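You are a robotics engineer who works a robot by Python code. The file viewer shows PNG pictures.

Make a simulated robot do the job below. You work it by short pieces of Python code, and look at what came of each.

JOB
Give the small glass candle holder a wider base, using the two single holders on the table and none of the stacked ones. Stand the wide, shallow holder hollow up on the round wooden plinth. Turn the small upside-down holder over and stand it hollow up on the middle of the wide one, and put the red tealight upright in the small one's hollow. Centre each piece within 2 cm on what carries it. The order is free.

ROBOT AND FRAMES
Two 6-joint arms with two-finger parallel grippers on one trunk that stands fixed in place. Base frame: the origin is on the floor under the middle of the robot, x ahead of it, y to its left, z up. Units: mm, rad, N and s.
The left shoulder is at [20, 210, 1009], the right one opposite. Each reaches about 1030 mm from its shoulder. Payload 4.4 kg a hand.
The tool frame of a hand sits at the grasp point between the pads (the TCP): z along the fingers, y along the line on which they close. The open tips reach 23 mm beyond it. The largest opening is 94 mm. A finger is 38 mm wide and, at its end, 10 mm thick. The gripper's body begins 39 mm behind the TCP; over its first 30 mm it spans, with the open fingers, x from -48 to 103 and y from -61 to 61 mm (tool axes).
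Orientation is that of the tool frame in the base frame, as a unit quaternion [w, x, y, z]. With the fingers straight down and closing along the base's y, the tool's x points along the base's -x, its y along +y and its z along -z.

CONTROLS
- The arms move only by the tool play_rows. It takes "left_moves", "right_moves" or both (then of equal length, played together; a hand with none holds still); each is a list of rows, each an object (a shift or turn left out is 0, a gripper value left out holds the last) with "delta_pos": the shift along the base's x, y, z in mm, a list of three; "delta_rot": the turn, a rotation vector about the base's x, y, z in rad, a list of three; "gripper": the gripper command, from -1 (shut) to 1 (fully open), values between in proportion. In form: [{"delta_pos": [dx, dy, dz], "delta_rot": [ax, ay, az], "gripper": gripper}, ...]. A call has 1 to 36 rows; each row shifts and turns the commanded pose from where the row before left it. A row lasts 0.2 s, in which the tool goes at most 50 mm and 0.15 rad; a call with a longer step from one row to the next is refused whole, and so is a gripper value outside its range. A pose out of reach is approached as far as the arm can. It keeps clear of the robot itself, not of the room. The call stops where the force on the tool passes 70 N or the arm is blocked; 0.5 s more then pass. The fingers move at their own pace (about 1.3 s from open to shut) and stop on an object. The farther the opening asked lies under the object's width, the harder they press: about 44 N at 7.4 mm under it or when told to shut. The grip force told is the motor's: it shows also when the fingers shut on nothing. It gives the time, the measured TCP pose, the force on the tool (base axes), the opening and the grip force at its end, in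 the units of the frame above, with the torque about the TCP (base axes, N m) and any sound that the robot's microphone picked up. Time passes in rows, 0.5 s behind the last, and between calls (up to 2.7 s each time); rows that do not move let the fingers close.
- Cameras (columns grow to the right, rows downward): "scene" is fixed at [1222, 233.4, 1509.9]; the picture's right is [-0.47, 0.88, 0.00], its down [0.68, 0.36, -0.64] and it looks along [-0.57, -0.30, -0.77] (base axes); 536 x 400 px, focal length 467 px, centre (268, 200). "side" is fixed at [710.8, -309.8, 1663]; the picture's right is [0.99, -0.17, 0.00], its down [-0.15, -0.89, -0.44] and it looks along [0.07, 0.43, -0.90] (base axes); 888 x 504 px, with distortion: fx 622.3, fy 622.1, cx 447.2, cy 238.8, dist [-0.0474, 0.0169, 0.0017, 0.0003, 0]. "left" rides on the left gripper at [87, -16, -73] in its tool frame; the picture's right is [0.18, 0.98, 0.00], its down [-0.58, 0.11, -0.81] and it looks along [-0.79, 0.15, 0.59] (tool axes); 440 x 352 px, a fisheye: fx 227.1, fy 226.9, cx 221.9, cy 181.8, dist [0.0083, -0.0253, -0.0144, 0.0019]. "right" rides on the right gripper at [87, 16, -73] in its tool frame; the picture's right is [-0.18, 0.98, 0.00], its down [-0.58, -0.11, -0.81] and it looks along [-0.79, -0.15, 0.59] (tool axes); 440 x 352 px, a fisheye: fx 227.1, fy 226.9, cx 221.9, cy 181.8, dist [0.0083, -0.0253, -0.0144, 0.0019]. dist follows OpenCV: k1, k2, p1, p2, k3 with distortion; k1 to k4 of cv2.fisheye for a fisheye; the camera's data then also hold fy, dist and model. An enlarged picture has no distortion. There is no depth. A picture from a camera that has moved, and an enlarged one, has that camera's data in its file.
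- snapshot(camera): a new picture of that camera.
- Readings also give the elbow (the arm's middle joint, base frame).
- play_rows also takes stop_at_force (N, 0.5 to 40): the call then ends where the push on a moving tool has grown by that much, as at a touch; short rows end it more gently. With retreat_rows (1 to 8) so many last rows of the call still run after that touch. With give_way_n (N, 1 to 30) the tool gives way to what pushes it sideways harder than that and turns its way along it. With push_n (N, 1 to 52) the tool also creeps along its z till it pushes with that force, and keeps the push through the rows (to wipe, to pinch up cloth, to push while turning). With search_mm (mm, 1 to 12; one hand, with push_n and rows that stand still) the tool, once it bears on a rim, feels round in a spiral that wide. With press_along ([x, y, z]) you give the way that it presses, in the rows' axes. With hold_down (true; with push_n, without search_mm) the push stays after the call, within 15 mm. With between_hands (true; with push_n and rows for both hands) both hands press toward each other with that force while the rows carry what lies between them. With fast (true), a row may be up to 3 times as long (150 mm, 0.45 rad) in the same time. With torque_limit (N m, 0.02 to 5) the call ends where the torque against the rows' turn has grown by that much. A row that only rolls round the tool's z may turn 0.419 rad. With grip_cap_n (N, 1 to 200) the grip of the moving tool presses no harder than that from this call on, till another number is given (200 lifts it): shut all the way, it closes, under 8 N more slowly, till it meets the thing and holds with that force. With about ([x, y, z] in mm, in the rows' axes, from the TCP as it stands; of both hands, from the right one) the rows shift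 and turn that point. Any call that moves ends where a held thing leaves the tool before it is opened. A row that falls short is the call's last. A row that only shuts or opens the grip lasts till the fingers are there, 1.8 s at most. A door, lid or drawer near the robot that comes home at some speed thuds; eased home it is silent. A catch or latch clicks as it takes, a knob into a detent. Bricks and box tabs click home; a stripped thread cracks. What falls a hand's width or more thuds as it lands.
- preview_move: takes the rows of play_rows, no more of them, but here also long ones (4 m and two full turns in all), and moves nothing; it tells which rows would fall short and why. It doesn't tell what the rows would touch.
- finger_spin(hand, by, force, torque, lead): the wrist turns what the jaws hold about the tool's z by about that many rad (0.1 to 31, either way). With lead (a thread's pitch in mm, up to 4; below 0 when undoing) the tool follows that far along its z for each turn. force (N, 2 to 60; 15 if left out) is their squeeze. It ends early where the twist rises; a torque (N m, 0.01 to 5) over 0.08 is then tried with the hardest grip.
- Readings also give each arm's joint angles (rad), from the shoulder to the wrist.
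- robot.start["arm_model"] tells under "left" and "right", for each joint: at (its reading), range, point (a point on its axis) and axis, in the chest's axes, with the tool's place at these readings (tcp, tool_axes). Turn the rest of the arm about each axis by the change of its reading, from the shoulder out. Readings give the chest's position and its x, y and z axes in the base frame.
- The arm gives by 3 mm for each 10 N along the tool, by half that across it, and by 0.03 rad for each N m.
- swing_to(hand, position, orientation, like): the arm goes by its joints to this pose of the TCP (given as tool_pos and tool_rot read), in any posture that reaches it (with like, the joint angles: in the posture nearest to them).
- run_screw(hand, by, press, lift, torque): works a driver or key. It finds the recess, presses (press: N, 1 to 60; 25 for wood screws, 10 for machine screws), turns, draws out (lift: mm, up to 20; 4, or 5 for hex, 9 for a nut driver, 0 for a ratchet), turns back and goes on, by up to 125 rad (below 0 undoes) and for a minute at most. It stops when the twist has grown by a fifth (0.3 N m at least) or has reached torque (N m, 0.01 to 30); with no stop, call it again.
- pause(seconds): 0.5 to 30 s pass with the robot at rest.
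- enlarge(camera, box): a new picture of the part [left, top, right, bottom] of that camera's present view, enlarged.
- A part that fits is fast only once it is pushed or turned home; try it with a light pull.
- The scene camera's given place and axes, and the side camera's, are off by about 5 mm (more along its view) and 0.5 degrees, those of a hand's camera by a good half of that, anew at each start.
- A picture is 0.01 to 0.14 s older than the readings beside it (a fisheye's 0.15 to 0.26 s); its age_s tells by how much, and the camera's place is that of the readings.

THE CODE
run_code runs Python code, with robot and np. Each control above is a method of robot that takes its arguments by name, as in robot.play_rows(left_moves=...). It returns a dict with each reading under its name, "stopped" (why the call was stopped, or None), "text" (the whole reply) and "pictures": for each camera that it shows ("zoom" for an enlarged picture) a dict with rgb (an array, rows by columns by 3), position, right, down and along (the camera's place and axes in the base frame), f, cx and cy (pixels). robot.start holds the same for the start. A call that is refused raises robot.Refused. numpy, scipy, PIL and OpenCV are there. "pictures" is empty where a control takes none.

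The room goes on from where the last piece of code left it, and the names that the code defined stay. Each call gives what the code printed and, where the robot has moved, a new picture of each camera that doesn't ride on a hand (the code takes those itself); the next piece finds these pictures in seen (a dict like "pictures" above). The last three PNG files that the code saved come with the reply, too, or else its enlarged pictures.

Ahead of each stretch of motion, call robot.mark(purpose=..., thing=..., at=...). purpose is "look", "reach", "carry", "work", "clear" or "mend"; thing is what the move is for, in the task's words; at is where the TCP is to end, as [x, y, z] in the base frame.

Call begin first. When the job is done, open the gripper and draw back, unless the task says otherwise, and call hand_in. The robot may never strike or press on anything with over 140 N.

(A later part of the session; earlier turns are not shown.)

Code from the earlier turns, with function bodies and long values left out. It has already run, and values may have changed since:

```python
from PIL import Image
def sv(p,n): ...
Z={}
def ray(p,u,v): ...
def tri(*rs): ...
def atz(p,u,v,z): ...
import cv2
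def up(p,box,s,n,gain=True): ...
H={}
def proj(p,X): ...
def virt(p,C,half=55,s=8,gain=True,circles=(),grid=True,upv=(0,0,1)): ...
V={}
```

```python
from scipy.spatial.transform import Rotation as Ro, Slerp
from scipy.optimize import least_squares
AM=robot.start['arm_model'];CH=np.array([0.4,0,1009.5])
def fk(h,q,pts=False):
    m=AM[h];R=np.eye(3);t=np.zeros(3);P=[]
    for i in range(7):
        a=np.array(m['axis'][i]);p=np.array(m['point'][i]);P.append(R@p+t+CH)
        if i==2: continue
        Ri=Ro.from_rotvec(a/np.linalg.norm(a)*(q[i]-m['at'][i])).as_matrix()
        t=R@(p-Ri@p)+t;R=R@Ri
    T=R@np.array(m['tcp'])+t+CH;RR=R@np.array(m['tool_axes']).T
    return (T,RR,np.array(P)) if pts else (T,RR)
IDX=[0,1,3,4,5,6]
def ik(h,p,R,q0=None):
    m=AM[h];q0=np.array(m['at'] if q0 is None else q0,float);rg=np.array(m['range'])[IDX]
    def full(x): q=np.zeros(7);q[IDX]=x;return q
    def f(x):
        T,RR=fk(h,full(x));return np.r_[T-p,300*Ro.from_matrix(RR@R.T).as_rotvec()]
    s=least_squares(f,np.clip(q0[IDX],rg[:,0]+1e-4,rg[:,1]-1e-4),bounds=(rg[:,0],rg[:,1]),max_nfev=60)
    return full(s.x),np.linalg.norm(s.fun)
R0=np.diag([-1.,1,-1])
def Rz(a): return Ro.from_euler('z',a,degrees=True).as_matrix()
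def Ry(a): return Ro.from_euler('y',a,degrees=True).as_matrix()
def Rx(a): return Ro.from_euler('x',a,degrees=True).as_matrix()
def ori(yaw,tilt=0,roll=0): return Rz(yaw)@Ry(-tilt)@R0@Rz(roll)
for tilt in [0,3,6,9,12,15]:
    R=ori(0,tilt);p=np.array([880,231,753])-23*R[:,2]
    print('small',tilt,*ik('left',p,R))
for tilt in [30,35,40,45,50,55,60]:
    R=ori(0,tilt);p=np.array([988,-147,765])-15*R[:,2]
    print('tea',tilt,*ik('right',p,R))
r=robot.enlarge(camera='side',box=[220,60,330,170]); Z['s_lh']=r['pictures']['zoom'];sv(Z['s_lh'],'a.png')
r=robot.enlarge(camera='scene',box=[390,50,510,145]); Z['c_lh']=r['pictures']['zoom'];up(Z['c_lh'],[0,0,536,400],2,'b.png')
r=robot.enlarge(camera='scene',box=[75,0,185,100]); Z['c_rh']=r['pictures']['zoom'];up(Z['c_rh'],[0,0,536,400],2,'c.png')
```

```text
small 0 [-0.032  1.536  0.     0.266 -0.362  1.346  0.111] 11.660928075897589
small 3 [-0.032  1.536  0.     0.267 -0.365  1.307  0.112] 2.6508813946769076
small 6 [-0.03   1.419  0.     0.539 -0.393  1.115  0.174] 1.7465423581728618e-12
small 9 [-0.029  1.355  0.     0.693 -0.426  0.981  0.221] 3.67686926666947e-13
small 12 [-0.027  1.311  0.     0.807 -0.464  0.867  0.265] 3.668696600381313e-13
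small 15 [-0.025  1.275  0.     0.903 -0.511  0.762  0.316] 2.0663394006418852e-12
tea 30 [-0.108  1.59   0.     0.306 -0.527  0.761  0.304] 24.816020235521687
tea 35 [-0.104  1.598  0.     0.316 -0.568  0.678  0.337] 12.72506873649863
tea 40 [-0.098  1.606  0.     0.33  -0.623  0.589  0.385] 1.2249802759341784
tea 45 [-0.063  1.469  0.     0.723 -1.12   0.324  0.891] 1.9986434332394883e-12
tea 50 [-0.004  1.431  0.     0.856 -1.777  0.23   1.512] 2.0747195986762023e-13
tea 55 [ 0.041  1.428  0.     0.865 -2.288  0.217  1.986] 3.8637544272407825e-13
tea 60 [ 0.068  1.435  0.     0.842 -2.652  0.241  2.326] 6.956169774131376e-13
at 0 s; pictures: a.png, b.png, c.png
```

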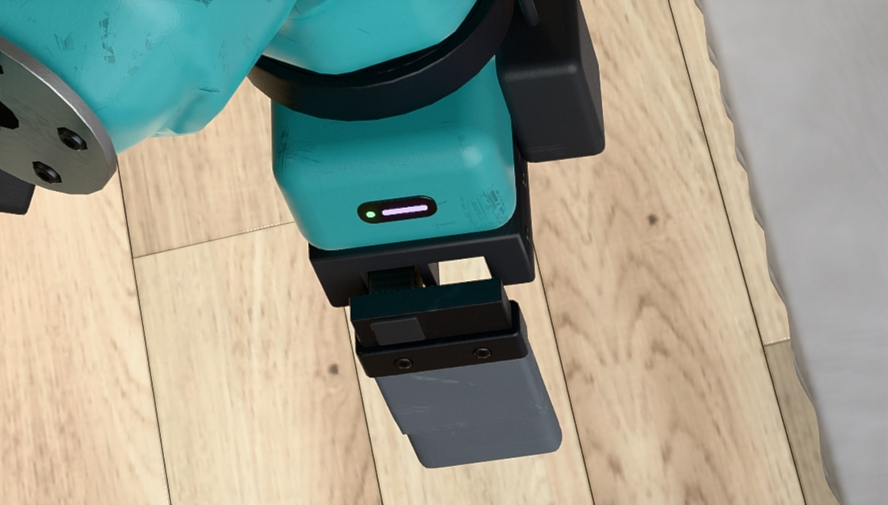

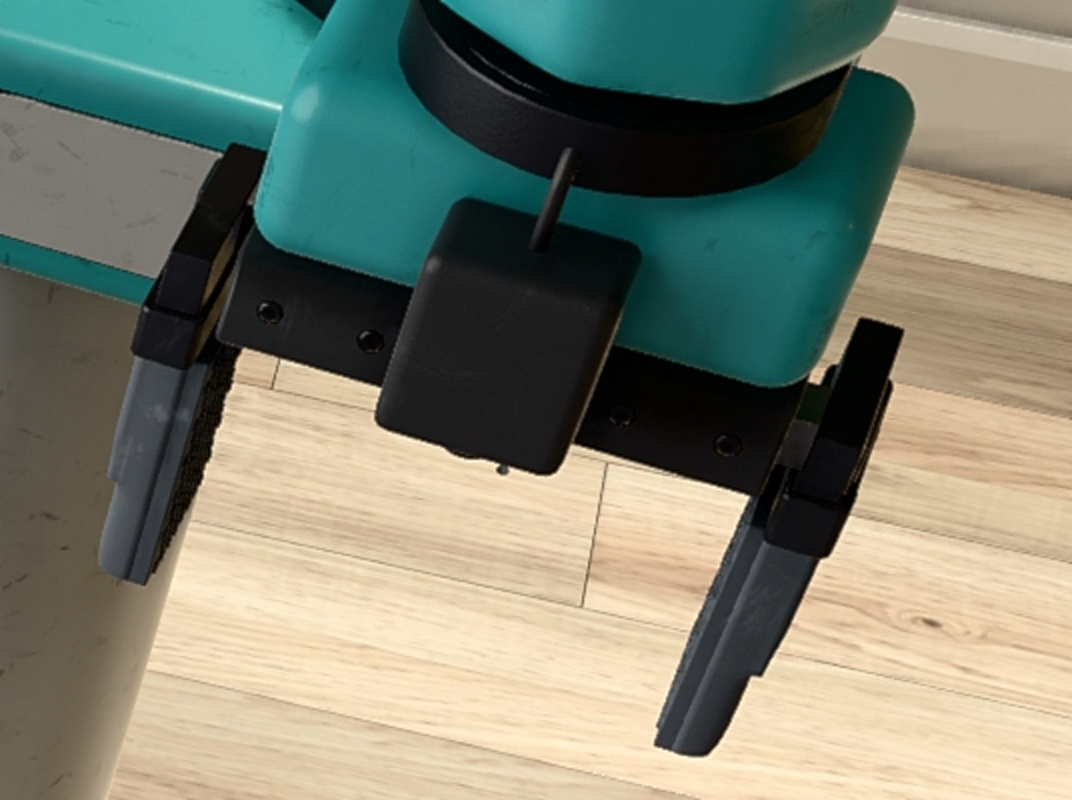

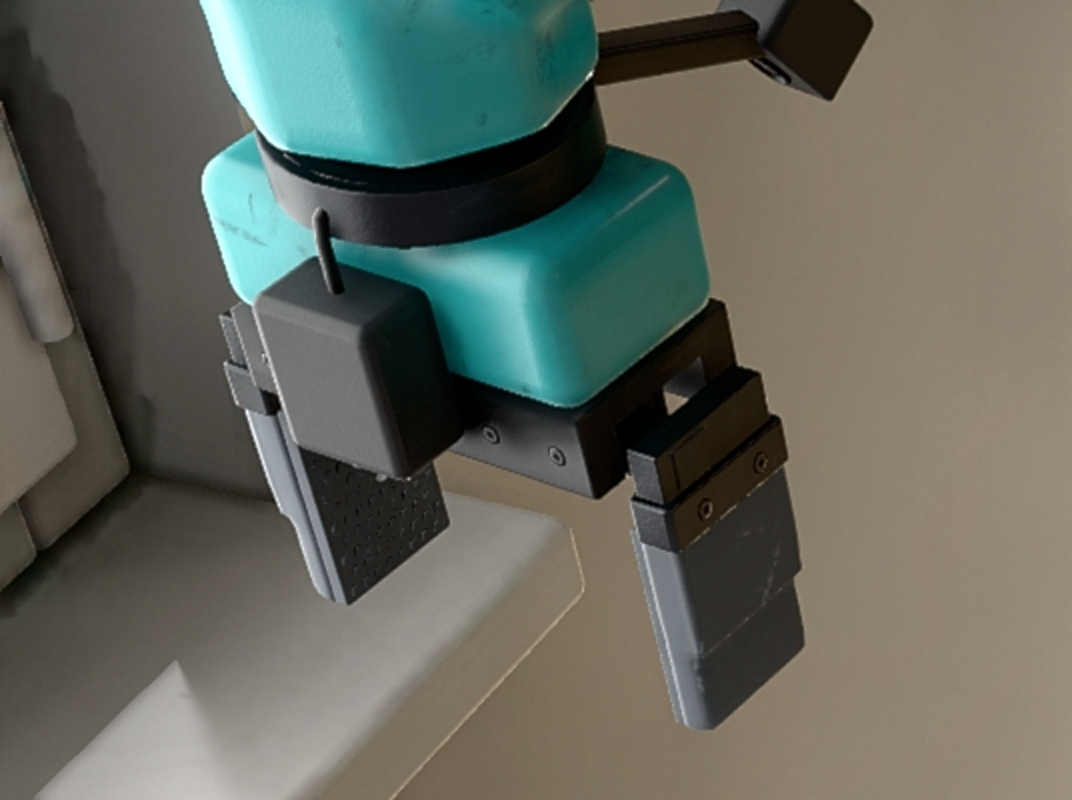

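```python
S0=robot.start['pictures']['side'];C0=robot.start['pictures']['scene']
def rayd(p,u,v):
    if 'dist' in p:
        K=np.array([[p['f'],0,p['cx']],[0,p['fy'],p['cy']],[0,0,1]]);pt=np.array([[[u,v]]],float)
        x,y=(cv2.fisheye.undistortPoints(pt,K,np.array(p['dist'])) if p['model']=='fisheye' else cv2.undistortPoints(pt,K,np.array(p['dist']))).ravel()
        d=p['along']+x*p['right']+y*p['down'];return np.array(p['position']),d/np.linalg.norm(d)
    return ray(p,u,v)
def atz(p,u,v,z):
    o,d=rayd(p,u,v);return o+d*(z-o[2])/d[2]
np.set_printoptions(precision=2,suppress=True)
for n,u,v in [('box bl',425,125),('box br',523,104),('edge',362,170),('edge',412,350),('edge',452,490),('stack base',608,245),('tube',505,330),('tube tip',555,255),('cap',581,281),('tray',664,386),('tray2',705,500)]:
    print(n,atz(S0,u,v,750))
print('box top',tri(rayd(S0,420,36),rayd(C0,504,268)))
print('stack top',tri(rayd(S0,626,215),rayd(C0,225,372)))
print('tray top',tri(rayd(S0,681,374),rayd(C0,89,319)))
for c in ['left','right']:
    for k,b in ([('a',[90,90,170,170]),('b',[275,115,355,195])] if c=='left' else [('a',[90,120,170,200]),('b',[280,95,360,175])]):
        Z[c+k]=robot.enlarge(camera=c,box=b)['pictures']['zoom']
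def pose(r,h):
    q=r[h+'_tool_rot'];return np.array(r[h+'_tool_pos'],float),Ro.from_quat([q[1],q[2],q[3],q[0]]).as_matrix()
def marks(p,P,s=2,g=0.6):
    im=cv2.resize((255*(np.asarray(p['rgb'])/255.)**g).astype('uint8'),None,fx=s,fy=s,interpolation=cv2.INTER_CUBIC)
    for x,y in proj(p,P): cv2.circle(im,(int(round(x*s)),int(round(y*s))),2,(255,0,0),-1)
    return im
for c in ['left','right']:
    p,R=pose(robot.start,c)
    P=np.array([p+R@[x,y,z] for x in (-19,19) for y in (-47,47) for z in (23,13,3)])
    Image.fromarray(np.hstack([marks(Z[c+'a'],P,1.5),marks(Z[c+'b'],P,1.5)])).save(c+'.png')
```

```text
box bl [782.36 356.54 750.  ]
box br [966.12 373.55 750.  ]
edge [660.89 280.79 750.  ]
edge [701.16 -48.02 750.  ]
edge [ 727.14 -251.97  750.  ]
stack base [1040.22   71.93  750.  ]
tube [845.3 -40.6 750. ]
tube tip [950.6   68.85 750.  ]
cap [980.44  18.09 750.  ]
tray [1058.87 -163.84  750.  ]
tray2 [1066.46 -323.93  750.  ]
box top (array([781.43, 355.88, 972.08]), [np.float64(0.7057219459264694), np.float64(0.7057219459264502)])
stack top (array([1042.4 ,   70.4 ,  855.59]), [np.float64(0.4491320564771866), np.float64(0.44913205647711124)])
tray top (array([1061.22, -166.64,  826.05]), [np.float64(3.9107992995317287), np.float64(3.910799299531599)])
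at 0 s; pictures: left.png, right.png
```

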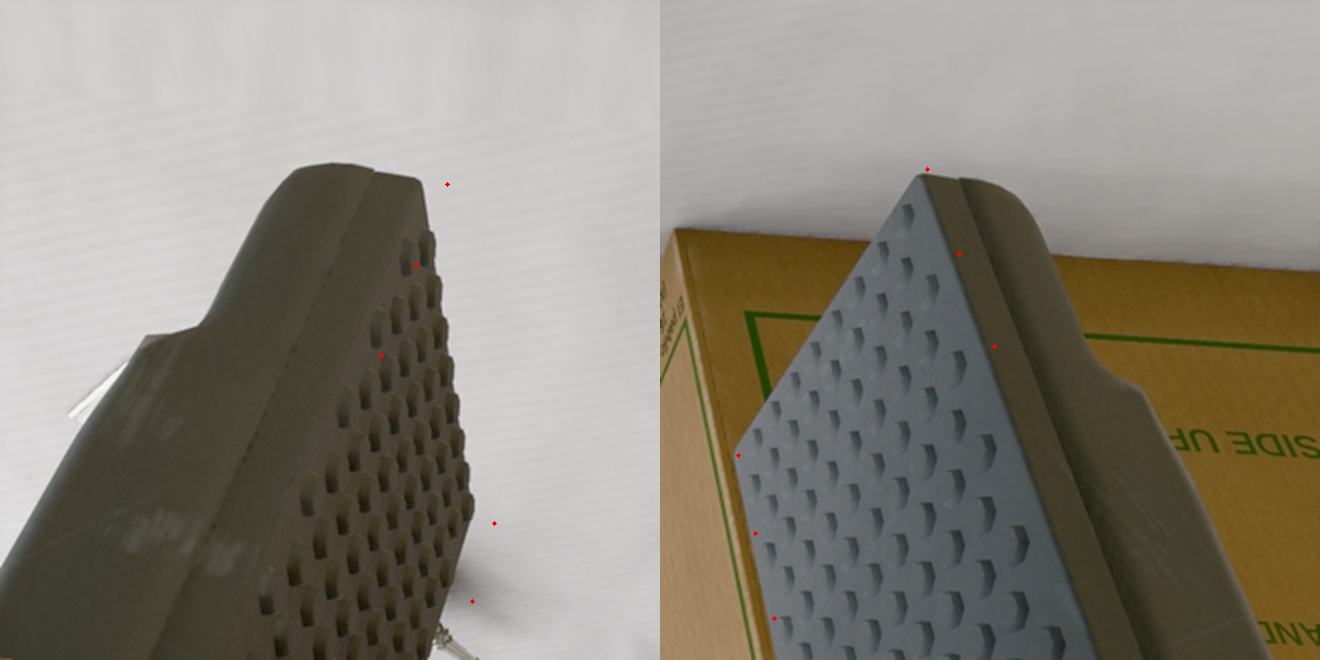

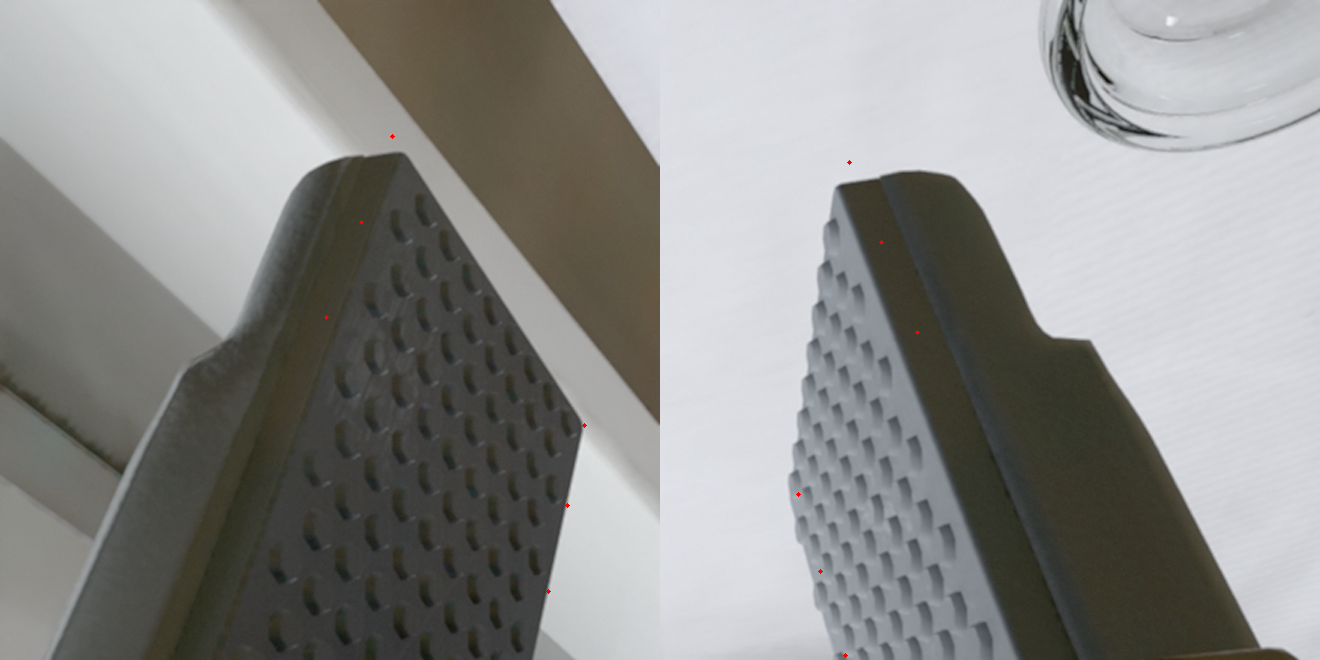

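```python
from scipy.special import comb
def ease(n,a=0.3):
    t=np.linspace(0,1,2001);v=np.minimum(1,np.minimum(t,1-t)/a);v=np.sin(v*np.pi/2)+0.05;s=np.cumsum(v);s=(s-s[0])/(s[-1]-s[0])
    return np.interp(np.arange(n+1)/n,t,s)
def bez(P,s):
    P=np.array(P,float);k=len(P)-1
    return sum(comb(k,i)*((s**i)*((1-s)**(k-i)))[:,None]*P[i] for i in range(k+1))
def path(P,Ra,Rb,n,rs=(0,1)):
    s=ease(n);X=bez(P,s);w=Ro.from_matrix(Rb@Ra.T).as_rotvec()
    u=np.clip((s-rs[0])/(rs[1]-rs[0]),0,1)
    return [(X[i],Ro.from_rotvec(w*u[i]).as_matrix()@Ra) for i in range(n+1)]
def rows(T,g=None,gfrom=0):
    out=[]
    for i in range(1,len(T)):
        d=dict(delta_pos=(T[i][0]-T[i-1][0]).tolist(),delta_rot=Ro.from_matrix(T[i][1]@T[i-1][1].T).as_rotvec().tolist())
        if g is not None and i-1>=gfrom: d['gripper']=float(g)
        out.append(d)
    return out
def G(w): return w/47-1
def check(h,T,q=None,pr=True):
    Q=[];E=[]
    for p,R in T:
        q,e=ik(h,p,R,q);Q.append(q);E.append(e)
    Q=np.array(Q)
    if pr: print(h,'err',round(max(E),2),'dq',np.abs(np.diff(Q,axis=0)).max(0),'end',Q[-1],'min|j6|',np.abs(Q[:,5]).min().round(2),'step',max(np.linalg.norm(r['delta_pos']) for r in rows(T)).round(1),max(np.linalg.norm(r['delta_rot']) for r in rows(T)).round(3))
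    return Q
last=robot.start
pL,RL=pose(last,'left');pR,RR=pose(last,'right')
keyL=[(pL,RL),(np.array([766,-108,900.]),R0),(np.array([766,-108,796.]),R0),(np.array([739,255,830.]),R0)]
for tilt in (8,6,5,4,3):
    R=ori(0,tilt);keyL.append((np.array([878,231,752])-23*R[:,2],R))
print(robot.preview_move(left_moves=rows(keyL))['text'])
keyR=[(pR,RR),(np.array([800,-200,900.]),ori(0,20,-90))]
for tilt in (50,47,45,43,41):
    keyR.append((np.array([987,-147,787.]),ori(0,tilt,-180)))
print(robot.preview_move(right_moves=rows(keyR))['text'])
q=None
for yaw in (-20,-10,0,10,20):
  for tilt in (43,46,50):
    print(yaw,tilt,*ik('right',np.array([987,-147,787.]),ori(yaw,tilt,180),[0,1.4,0,.7,-1,.4,-2.2]))
for yaw in (-20,-10,0,10,20,30,40,50,60):
    print('place',yaw,*ik('right',np.array([739,215,812.]),ori(yaw,46,180),[0,1.4,0,.7,-1,.4,-2.2]))
```

```text
every row is in reach
every row is in reach
-20 43 [-0.12  1.62  0.    0.38 -1.06  0.66 -2.1 ] 9.284069394015559
-20 46 [-0.11  1.63  0.    0.38 -1.14  0.63 -2.03] 4.087050283127494
-20 50 [-0.09  1.57  0.    0.54 -1.4   0.57 -1.77] 4.5203998498997945e-13
-10 43 [-0.11  1.61  0.    0.37 -0.9   0.58 -2.37] 3.4487883262016017
-10 46 [-0.09  1.54  0.    0.55 -1.14  0.48 -2.13] 7.360995223792397e-13
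-10 50 [-0.06  1.49  0.    0.71 -1.53  0.4  -1.75] 2.593374359183662e-12
0 43 [-0.1   1.6   0.    0.34 -0.67  0.54 -2.72] 2.0667751230824636
0 46 [-0.08  1.51  0.    0.59 -0.95  0.37 -2.43] 7.288404343044414e-12
0 50 [-0.03  1.46  0.    0.77 -1.49  0.25 -1.91] 2.200219256328975e-12
10 43 [-0.09  1.53  0.    0.45 -0.48  0.46 -3.  ] 7.717379403224096
10 46 [-0.08  1.53  0.    0.47 -0.49  0.4  -3.  ] 2.312995818415775
10 50 [-0.06  1.48  0.    0.63 -0.7   0.23 -2.79] 5.515427509914366e-13
20 43 [-0.08  1.41  0.    0.74 -0.58  0.27 -3.  ] 35.67688011422228
20 46 [ 0.03  1.37  0.    0.95 -1.71 -0.02 -1.94] 33.798115129913796
20 50 [ 0.11  1.54  0.    0.41 -2.86 -0.4  -0.82] 2.058032203272649
place -20 [-0.6   1.37  0.    1.32 -1.59  0.88 -0.96] 2.4867219307179413e-12
place -10 [-0.57  1.33  0.    1.41 -1.76  0.77 -0.95] 5.45785500883036e-13
place 0 [-0.53  1.3   0.    1.46 -1.94  0.65 -0.95] 3.9887277677607894e-13
place 10 [-0.48  1.27  0.    1.49 -2.13  0.54 -0.94] 6.165600739477405e-13
place 20 [-0.43  1.25  0.    1.5  -2.34  0.42 -0.91] 3.6818393897188955e-13
place 30 [-0.39  1.25  0.    1.46 -2.59  0.28 -0.84] 3.3833298648131894e-12
place 40 [-0.5   1.26  0.    1.35 -0.46 -0.02 -3.  ] 39.261372928036145
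place 50 [-0.49  1.25  0.    1.41 -0.6  -0.08 -3.  ] 8.783556468989476
place 60 [-0.43  1.24  0.    1.47 -1.2  -0.18 -2.59] 3.9476138072624974e-13
at 0 s; pictures: scene, side
```

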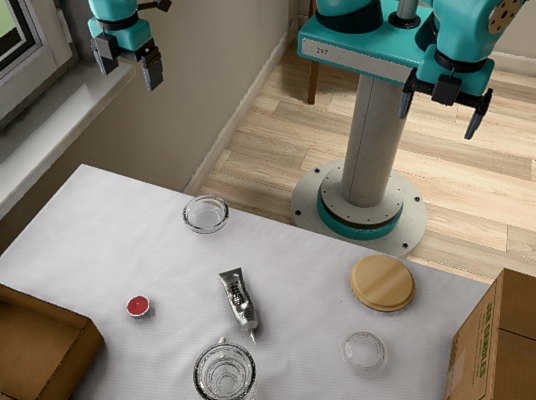

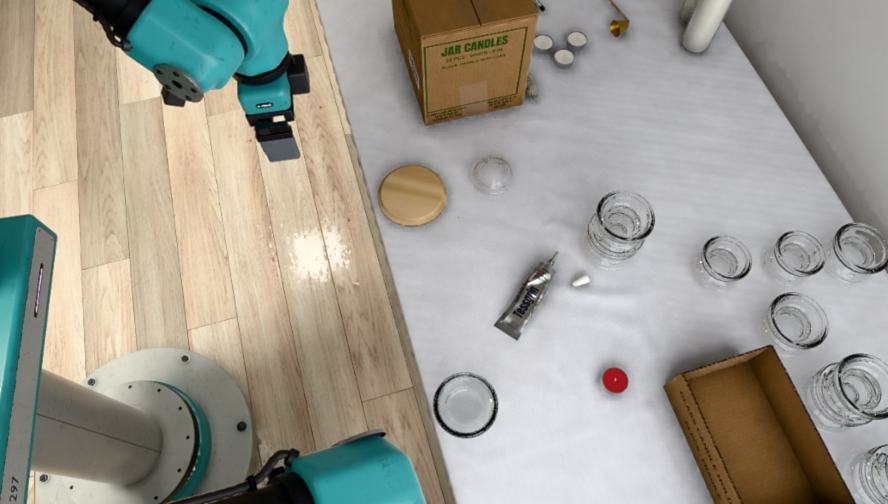

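```python
def show(r):
    global last
    last=r
    print('stopped',r['stopped'])
    print(r['text'])
T=path([pL,[700,20,960],[766,-108,900],[766,-108,835]],RL,R0,14)
check('left',T)
robot.mark(purpose='reach',thing='wide, shallow holder',at=[766,-108,796])
show(robot.play_rows(left_moves=rows(T,G(40))))
H['l1']=robot.snapshot(camera='left')['pictures']['left'];up(H['l1'],[0,0,440,352],2,'a.png',False)
Z['l_wide2']=robot.enlarge(camera='left',box=[70,50,250,230])['pictures']['zoom']
V['l_wide2']=virt(Z['l_wide2'],[766,-148,775]);sv(V['l_wide2'],'b.png')
```

```text
left err 0.0 dq [0.03 0.1  0.   0.12 0.01 0.03 0.03] end [-0.46  1.35  0.    0.87 -0.35  1.12  0.65] min|j6| 0.91 step 51.2 0.0
Traceback (most recent call last):
  File "code12", line 9, in <module>
    show(robot.play_rows(left_moves=rows(T,G(40))))
         ~~~~~~~~~~~~~~~^^^^^^^^^^^^^^^^^^^^^^^^^^
Refused: row 4 steps farther than a row can; nothing moved
at 0 s; pictures: scene, side
```

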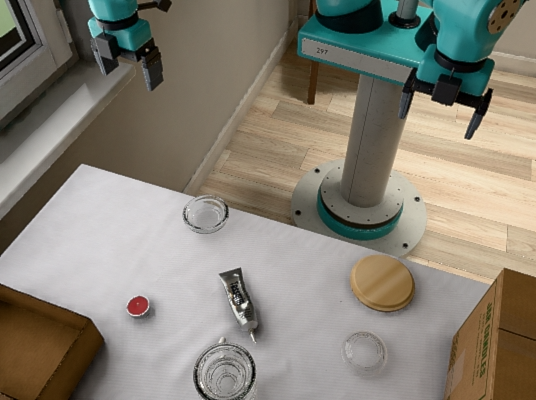

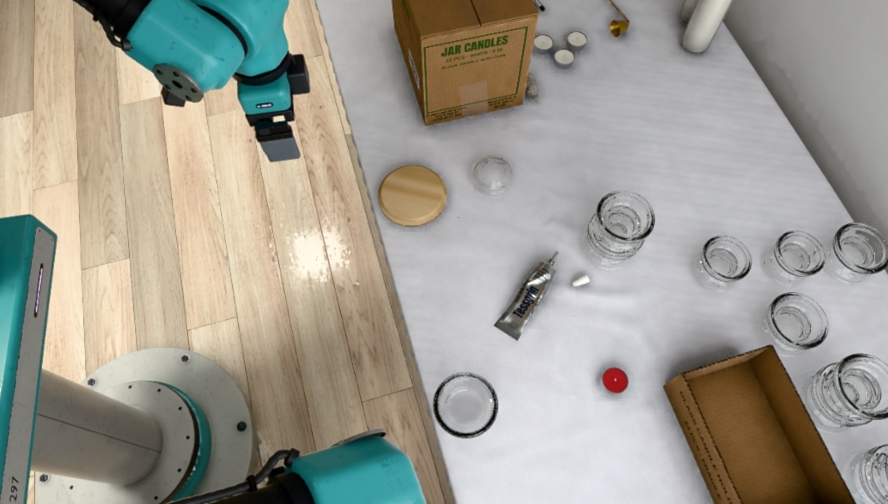

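```python
T=path([pL,[700,20,960],[766,-108,900],[766,-108,835]],RL,R0,16)
check('left',T)
robot.mark(purpose='reach',thing='wide, shallow holder',at=[766,-108,796])
show(robot.play_rows(left_moves=rows(T,G(40))))
H['l1']=robot.snapshot(camera='left')['pictures']['left'];up(H['l1'],[0,0,440,352],2,'a.png',False)
Z['l_wide2']=robot.enlarge(camera='left',box=[70,20,250,200])['pictures']['zoom']
V['l_wide2']=virt(Z['l_wide2'],[766,-148,775]);sv(V['l_wide2'],'b.png')
```

```text
left err 0.0 dq [0.03 0.08 0.   0.1  0.01 0.03 0.03] end [-0.46  1.35  0.    0.87 -0.35  1.12  0.65] min|j6| 0.91 step 44.6 0.0
stopped None
clock: 3.6
left_tool_pos: [766.1, -106.7, 834.5]
left_tool_rot: [0.0, -0.001, 1.0, 0.0]
left_force: [-0.1, 0.2, 0.1]
left_torque: [0.01, -0.01, -0.03]
left_gripper_width: 40.3
left_grasp_force: 0.1
left_joint angles: [-0.464, 1.349, 0.0, 0.864, -0.349, 1.117, 0.648]
left_elbow: [438.6, 36.1, 1140.5]
right_tool_pos: [678.0, -340.8, 995.9]
right_tool_rot: [-0.001, 0.0, 1.0, 0.0]
right_force: [-0.4, 0.1, 0.0]
right_torque: [0.0, 0.0, 0.01]
right_gripper_width: 94.0
right_grasp_force: 0.0
right_joint angles: [0.003, 0.641, 0.0, 1.531, -0.417, 1.009, 0.227]
right_elbow: [333.2, -331.4, 1335.0]
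left joints allow a turn about the tool's z of: [3.665, -2.269]
chest position: [0.8, 0.6, 1008.2]
chest axes: [[1.0, 0.0, 0.0], [0.0, 1.0, 0.0], [0.0, 0.0, 1.0]]
at 4 s; pictures: scene, side, a.png, b.png
```

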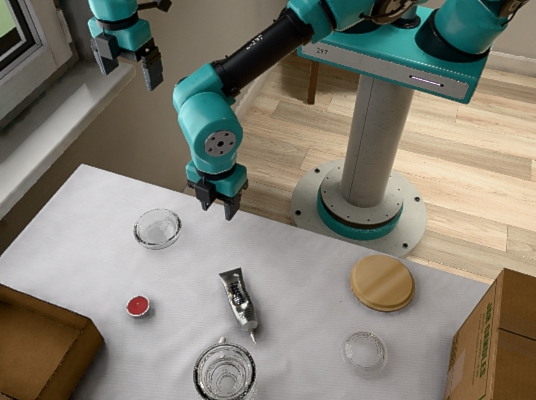

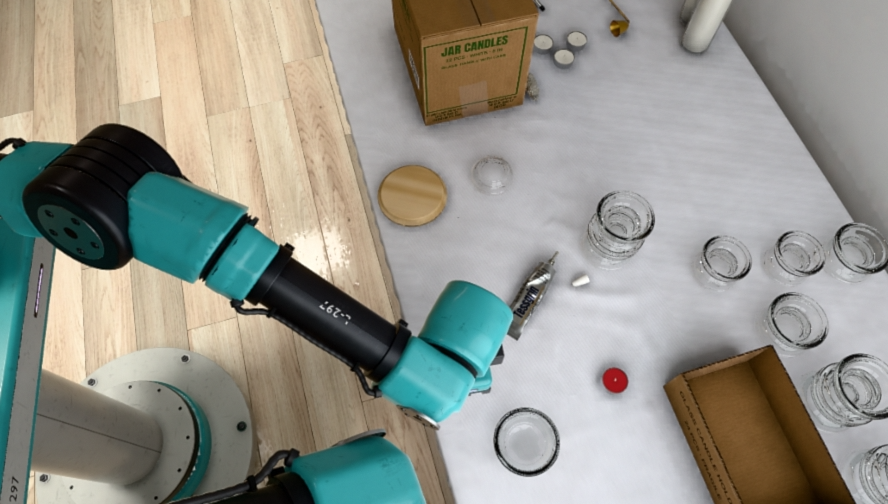

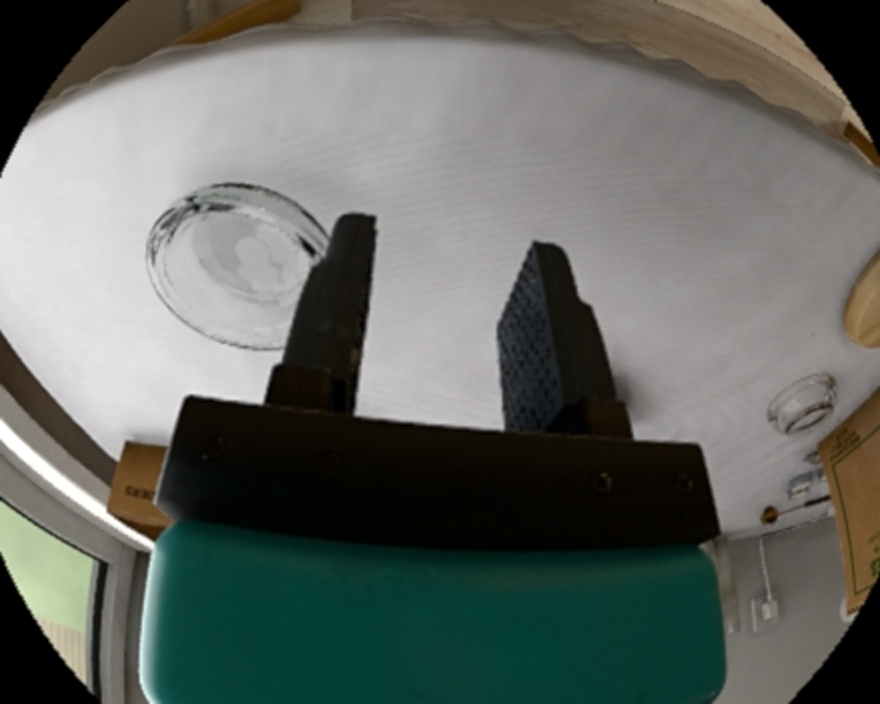

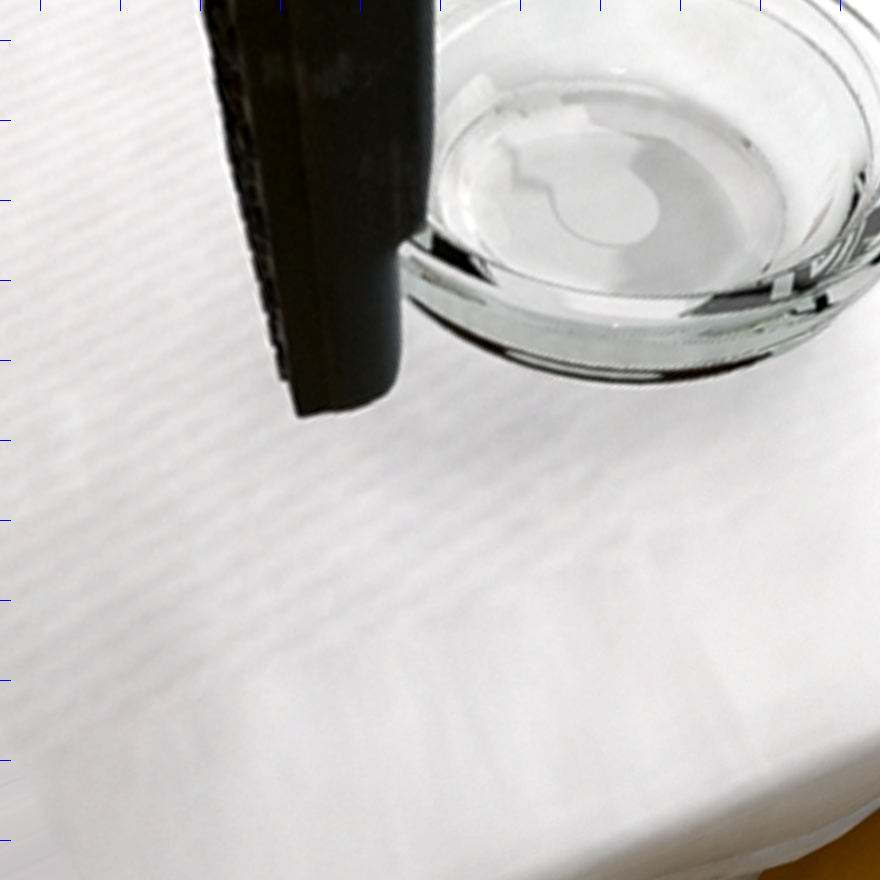

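```python
for n,c,b in [('s_wide3','side',[482,396,572,486]),('c_wide3','scene',[122,193,192,263]),('l_wide3','left',[65,75,185,195])]:
    Z[n]=robot.enlarge(camera=c,box=b)['pictures']['zoom']
H['r1']=robot.snapshot(camera='right')['pictures']['right']
W,e=tri(rayd(S0,526.5,441.5),rayd(C0,157.5,227));print(W,e)
def projd(p,X):
    X=np.atleast_2d(X)-p['position'];c=np.stack([X@p['right'],X@p['down'],X@p['along']],-1)
    if 'dist' not in p: return c[:,:2]/c[:,2:]*p['f']+[p['cx'],p['cy']]
    K=np.array([[p['f'],0,p['cx']],[0,p['fy'],p['cy']],[0,0,1]])
    if p['model']=='fisheye': return cv2.fisheye.projectPoints(c[None],np.zeros(3),np.zeros(3),K,np.array(p['dist']))[0].reshape(-1,2)
    return cv2.projectPoints(c,np.zeros(3),np.zeros(3),K,np.array(p['dist']))[0].reshape(-1,2)
def zoom(cam,C,rad):
    p=robot.snapshot(camera=cam)['pictures'][cam];C=np.array(C,float)
    D=np.random.RandomState(0).randn(300,3);D/=np.linalg.norm(D,axis=1)[:,None]
    uv=projd(p,C+rad*D);h,w=p['rgb'].shape[:2]
    b=[max(0,int(uv[:,0].min())),max(0,int(uv[:,1].min())),min(w,int(uv[:,0].max())+1),min(h,int(uv[:,1].max())+1)]
    return robot.enlarge(camera=cam,box=b)['pictures']['zoom']
Z['r_wide3']=zoom('right',W,55)
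ims=[]
for n in ['s_wide3','c_wide3','l_wide3','r_wide3']:
    V[n]=virt(Z[n],W,s=6);ims.append(V[n]['rgb']);print(V[n]['elev'])
Image.fromarray(np.vstack([np.hstack(ims[:2]),np.hstack(ims[2:])])).save('a.png')
Z['l_small2']=zoom('left',[880,231,760],50);V['l_small2']=virt(Z['l_small2'],[880,231,760],half=50,s=9);sv(V['l_small2'],'b.png');print(V['l_small2']['elev'])
```

```text
[ 839.91 -211.07  777.15] [np.float64(2.6584630328482337), np.float64(2.65846303284826)]
79.60318289928071
51.343619988291586
35.34875416963291
46.63110586708599
19.72955405422344
at 4 s; pictures: a.png, b.png
```

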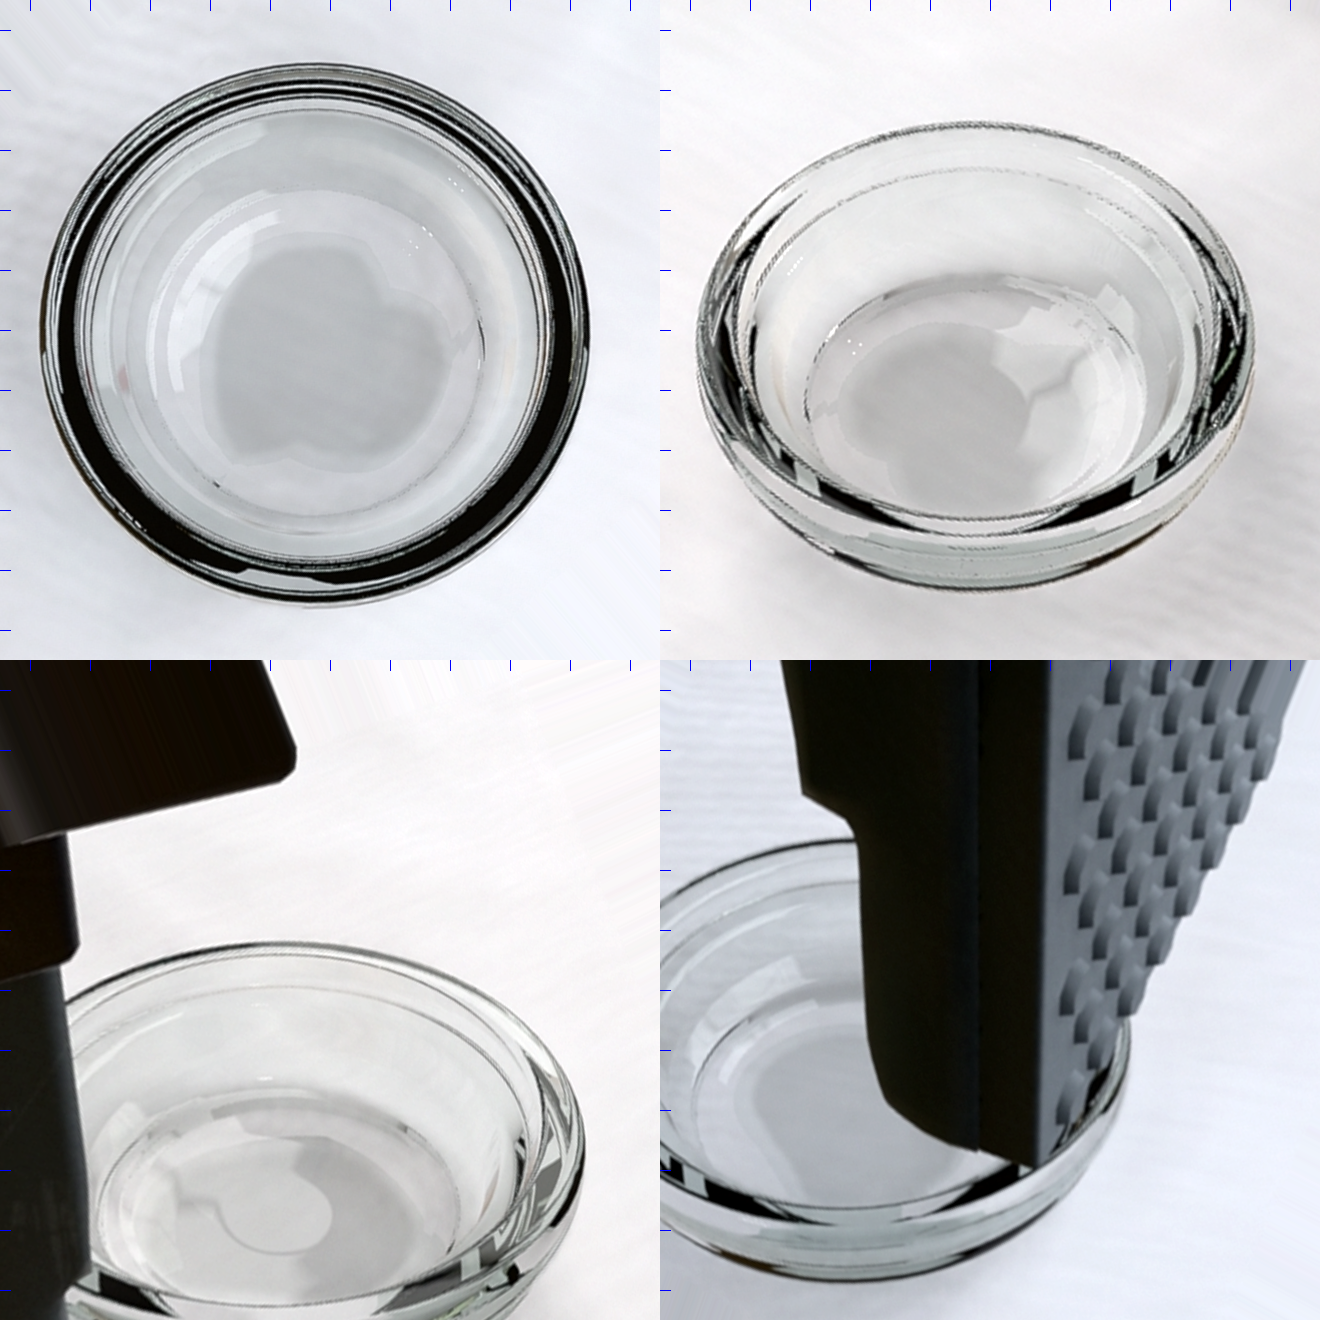

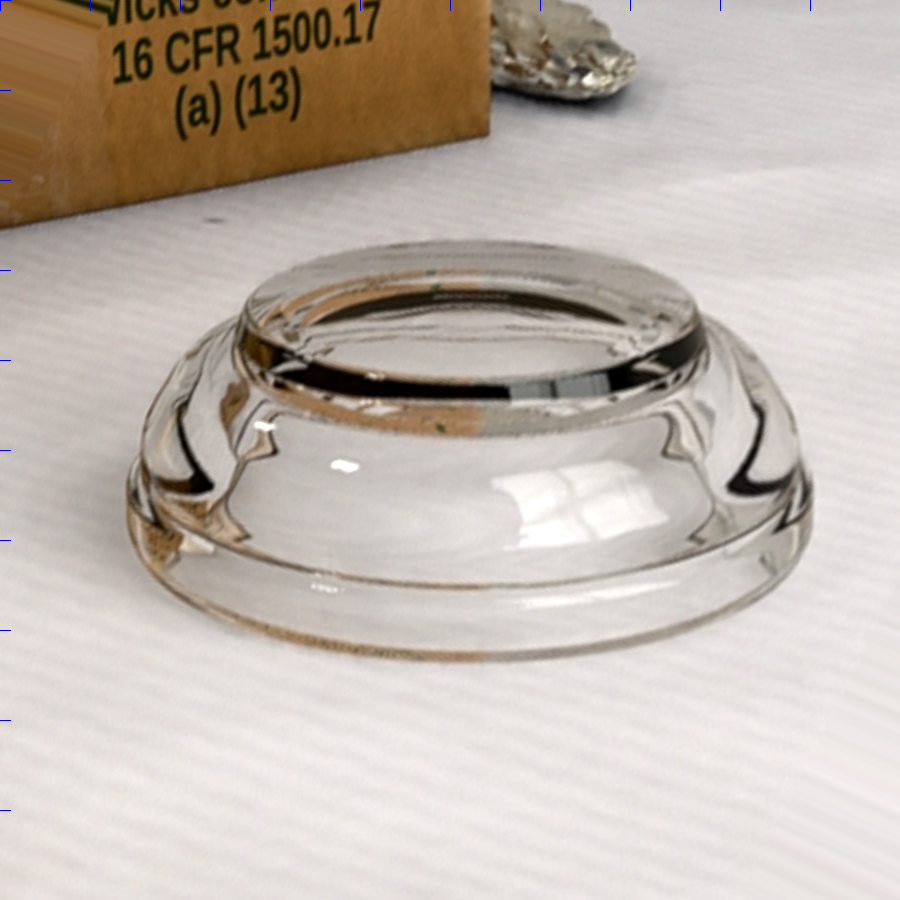

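```python
r=robot.pause(seconds=1.0);last=r;print(r['clock'],r['left_tool_pos'],r['left_force'],[k for k in r if 'sound' in k])
ims=[]
for n,c in [('s_wide3','side'),('c_wide3','scene'),('l_wide3','left'),('r_wide3','right')]:
    Z[n]=zoom(c,W,65);V[n]=virt(Z[n],W,s=6);ims.append(V[n]['rgb']);print(V[n]['elev'])
Image.fromarray(np.vstack([np.hstack(ims[:2]),np.hstack(ims[2:])])).save('a.png')
```

```text
4.7 [766.2, -106.8, 834.9] [0.0, 0.1, -0.5] []
79.60318289928071
51.343619988291586
35.39044116615331
46.63110586708599
at 5 s; pictures: scene, side, a.png
```

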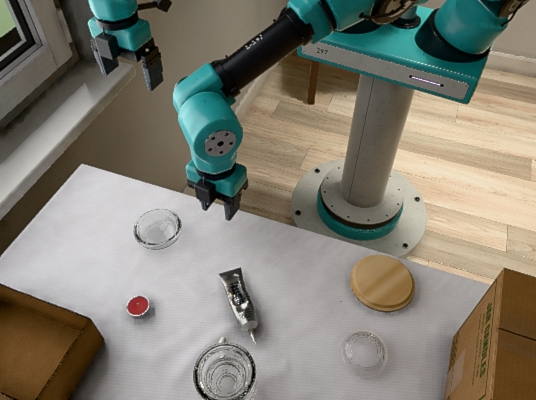

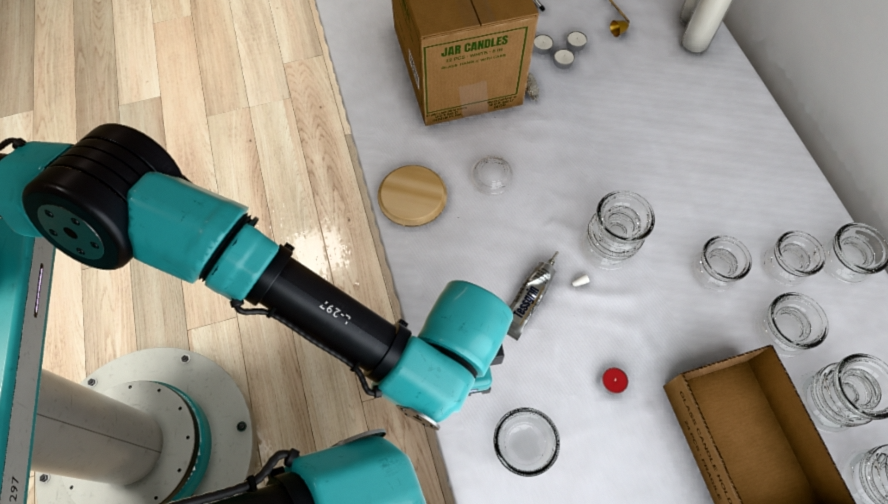

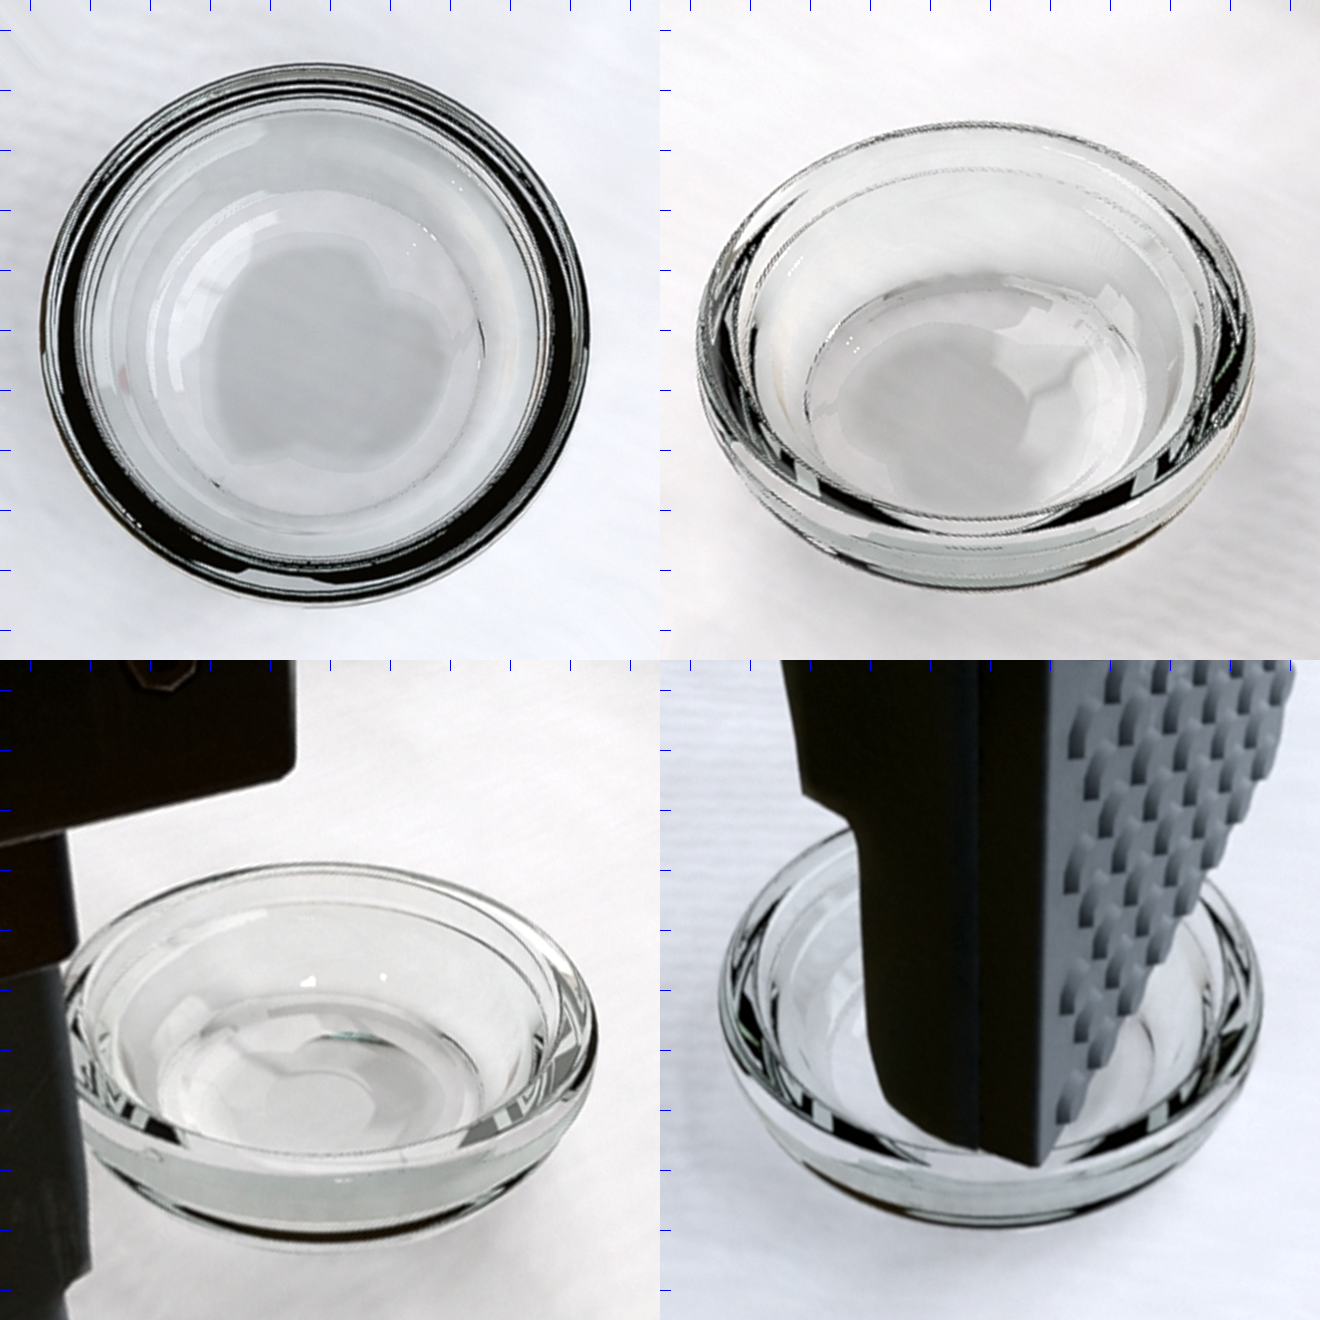

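```python
pL,RL=pose(last,'left')
Z['c_lf']=zoom('scene',pL+[0,0,-15],45)
P=np.array([pL+RL@[x,y,z] for x in (-19,19) for y in (-21.1,21.1) for z in (23,)])
Image.fromarray(marks(Z['c_lf'],P,2.5)).save('a.png');print(proj(Z['c_lf'],P)*2.5)
Z['r_lf']=zoom('right',pL+[0,0,-15],45)
Image.fromarray(marks(Z['r_lf'],P,2.5)).save('b.png');print(proj(Z['r_lf'],P)*2.5)
p,R=pose(robot.start,'right');P=np.array([p+R@[x,y,23] for x in (-19,19) for y in (-48,48)]);print(proj(Z['c_rh'],P)*2)
p,R=pose(robot.start,'left');P=np.array([p+R@[x,y,23] for x in (-19,19) for y in (-48,48)]);print(proj(Z['c_lh'],P)*2, proj(Z['s_lh'],P+[0,-8,0]))
def pinch(C,yaw,tilt,depth=9.5,rad=39.3):
    R=Rz(yaw)@Rx(-tilt)@R0
    tip=np.array(C)+Rz(yaw)@[0,rad,-depth]
    return tip-23*R[:,2],R
for yaw in (45,55,63):
    for tilt in (14,16,18,20):
        p,R=pinch(W,yaw,tilt);print(yaw,tilt,p,R[:,2],*ik('left',p,R,last['left_joint angles']))
```

```text
[[373.12 622.27]
 [768.45 793.47]
 [592.02 341.88]
 [980.97 505.04]]
[[179.14 753.61]
 [468.3  708.74]
 [300.22 519.61]
 [628.82 462.93]]
[[376.78 623.06]
 [699.85 739.33]
 [478.96 541.  ]
 [797.55 651.79]]
[[128.63 609.54]
 [627.47 768.31]
 [186.81 498.41]
 [673.64 648.41]] [[564.87 459.99]
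 [543.08 186.35]
 [427.   479.45]
 [412.1  203.9 ]]
45 14 [ 808.18 -179.34  789.97] [ 0.17 -0.17 -0.97] [-0.48  1.56  0.    0.53 -0.28  1.    1.38] 1.185797344203287e-13
45 16 [ 807.64 -178.8   789.76] [ 0.19 -0.19 -0.96] [-0.48  1.52  0.    0.62 -0.28  0.91  1.39] 3.1960473622756567e-13
45 18 [ 807.09 -178.25  789.52] [ 0.22 -0.22 -0.95] [-0.48  1.49  0.    0.69 -0.28  0.83  1.4 ] 5.781963886475123e-11
45 20 [ 806.56 -177.72  789.26] [ 0.24 -0.24 -0.94] [-0.47  1.47  0.    0.76 -0.29  0.76  1.41] 3.229662721195657e-13
55 14 [ 803.16 -185.34  789.97] [ 0.2  -0.14 -0.97] [-0.5   1.54  0.    0.6  -0.34  0.95  1.62] 9.93429518952277e-12
55 16 [ 802.52 -184.89  789.76] [ 0.23 -0.16 -0.96] [-0.5   1.5   0.    0.69 -0.36  0.86  1.64] 2.9925592085958864e-13
55 18 [ 801.89 -184.45  789.52] [ 0.25 -0.18 -0.95] [-0.5   1.47  0.    0.76 -0.38  0.79  1.66] 2.6447879130429094e-13
55 20 [ 801.27 -184.01  789.26] [ 0.28 -0.2  -0.94] [-0.49  1.45  0.    0.83 -0.4   0.71  1.69] 1.717312427549064e-12
63 14 [ 799.93 -190.7   789.97] [ 0.22 -0.11 -0.97] [-0.51  1.53  0.    0.63 -0.39  0.93  1.8 ] 6.091687373406778e-13
63 16 [ 799.24 -190.35  789.76] [ 0.25 -0.13 -0.96] [-0.51  1.5   0.    0.72 -0.42  0.85  1.83] 5.450384978320059e-13
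63 18 [ 798.56 -190.    789.52] [ 0.28 -0.14 -0.95] [-0.51  1.47  0.    0.79 -0.45  0.78  1.87] 2.1691926249856617e-13
63 20 [ 797.88 -189.65  789.26] [ 0.3  -0.16 -0.94] [-0.51  1.45  0.    0.86 -0.49  0.7   1.91] 2.785108620192958e-13
at 5 s; pictures: a.png, b.png
```

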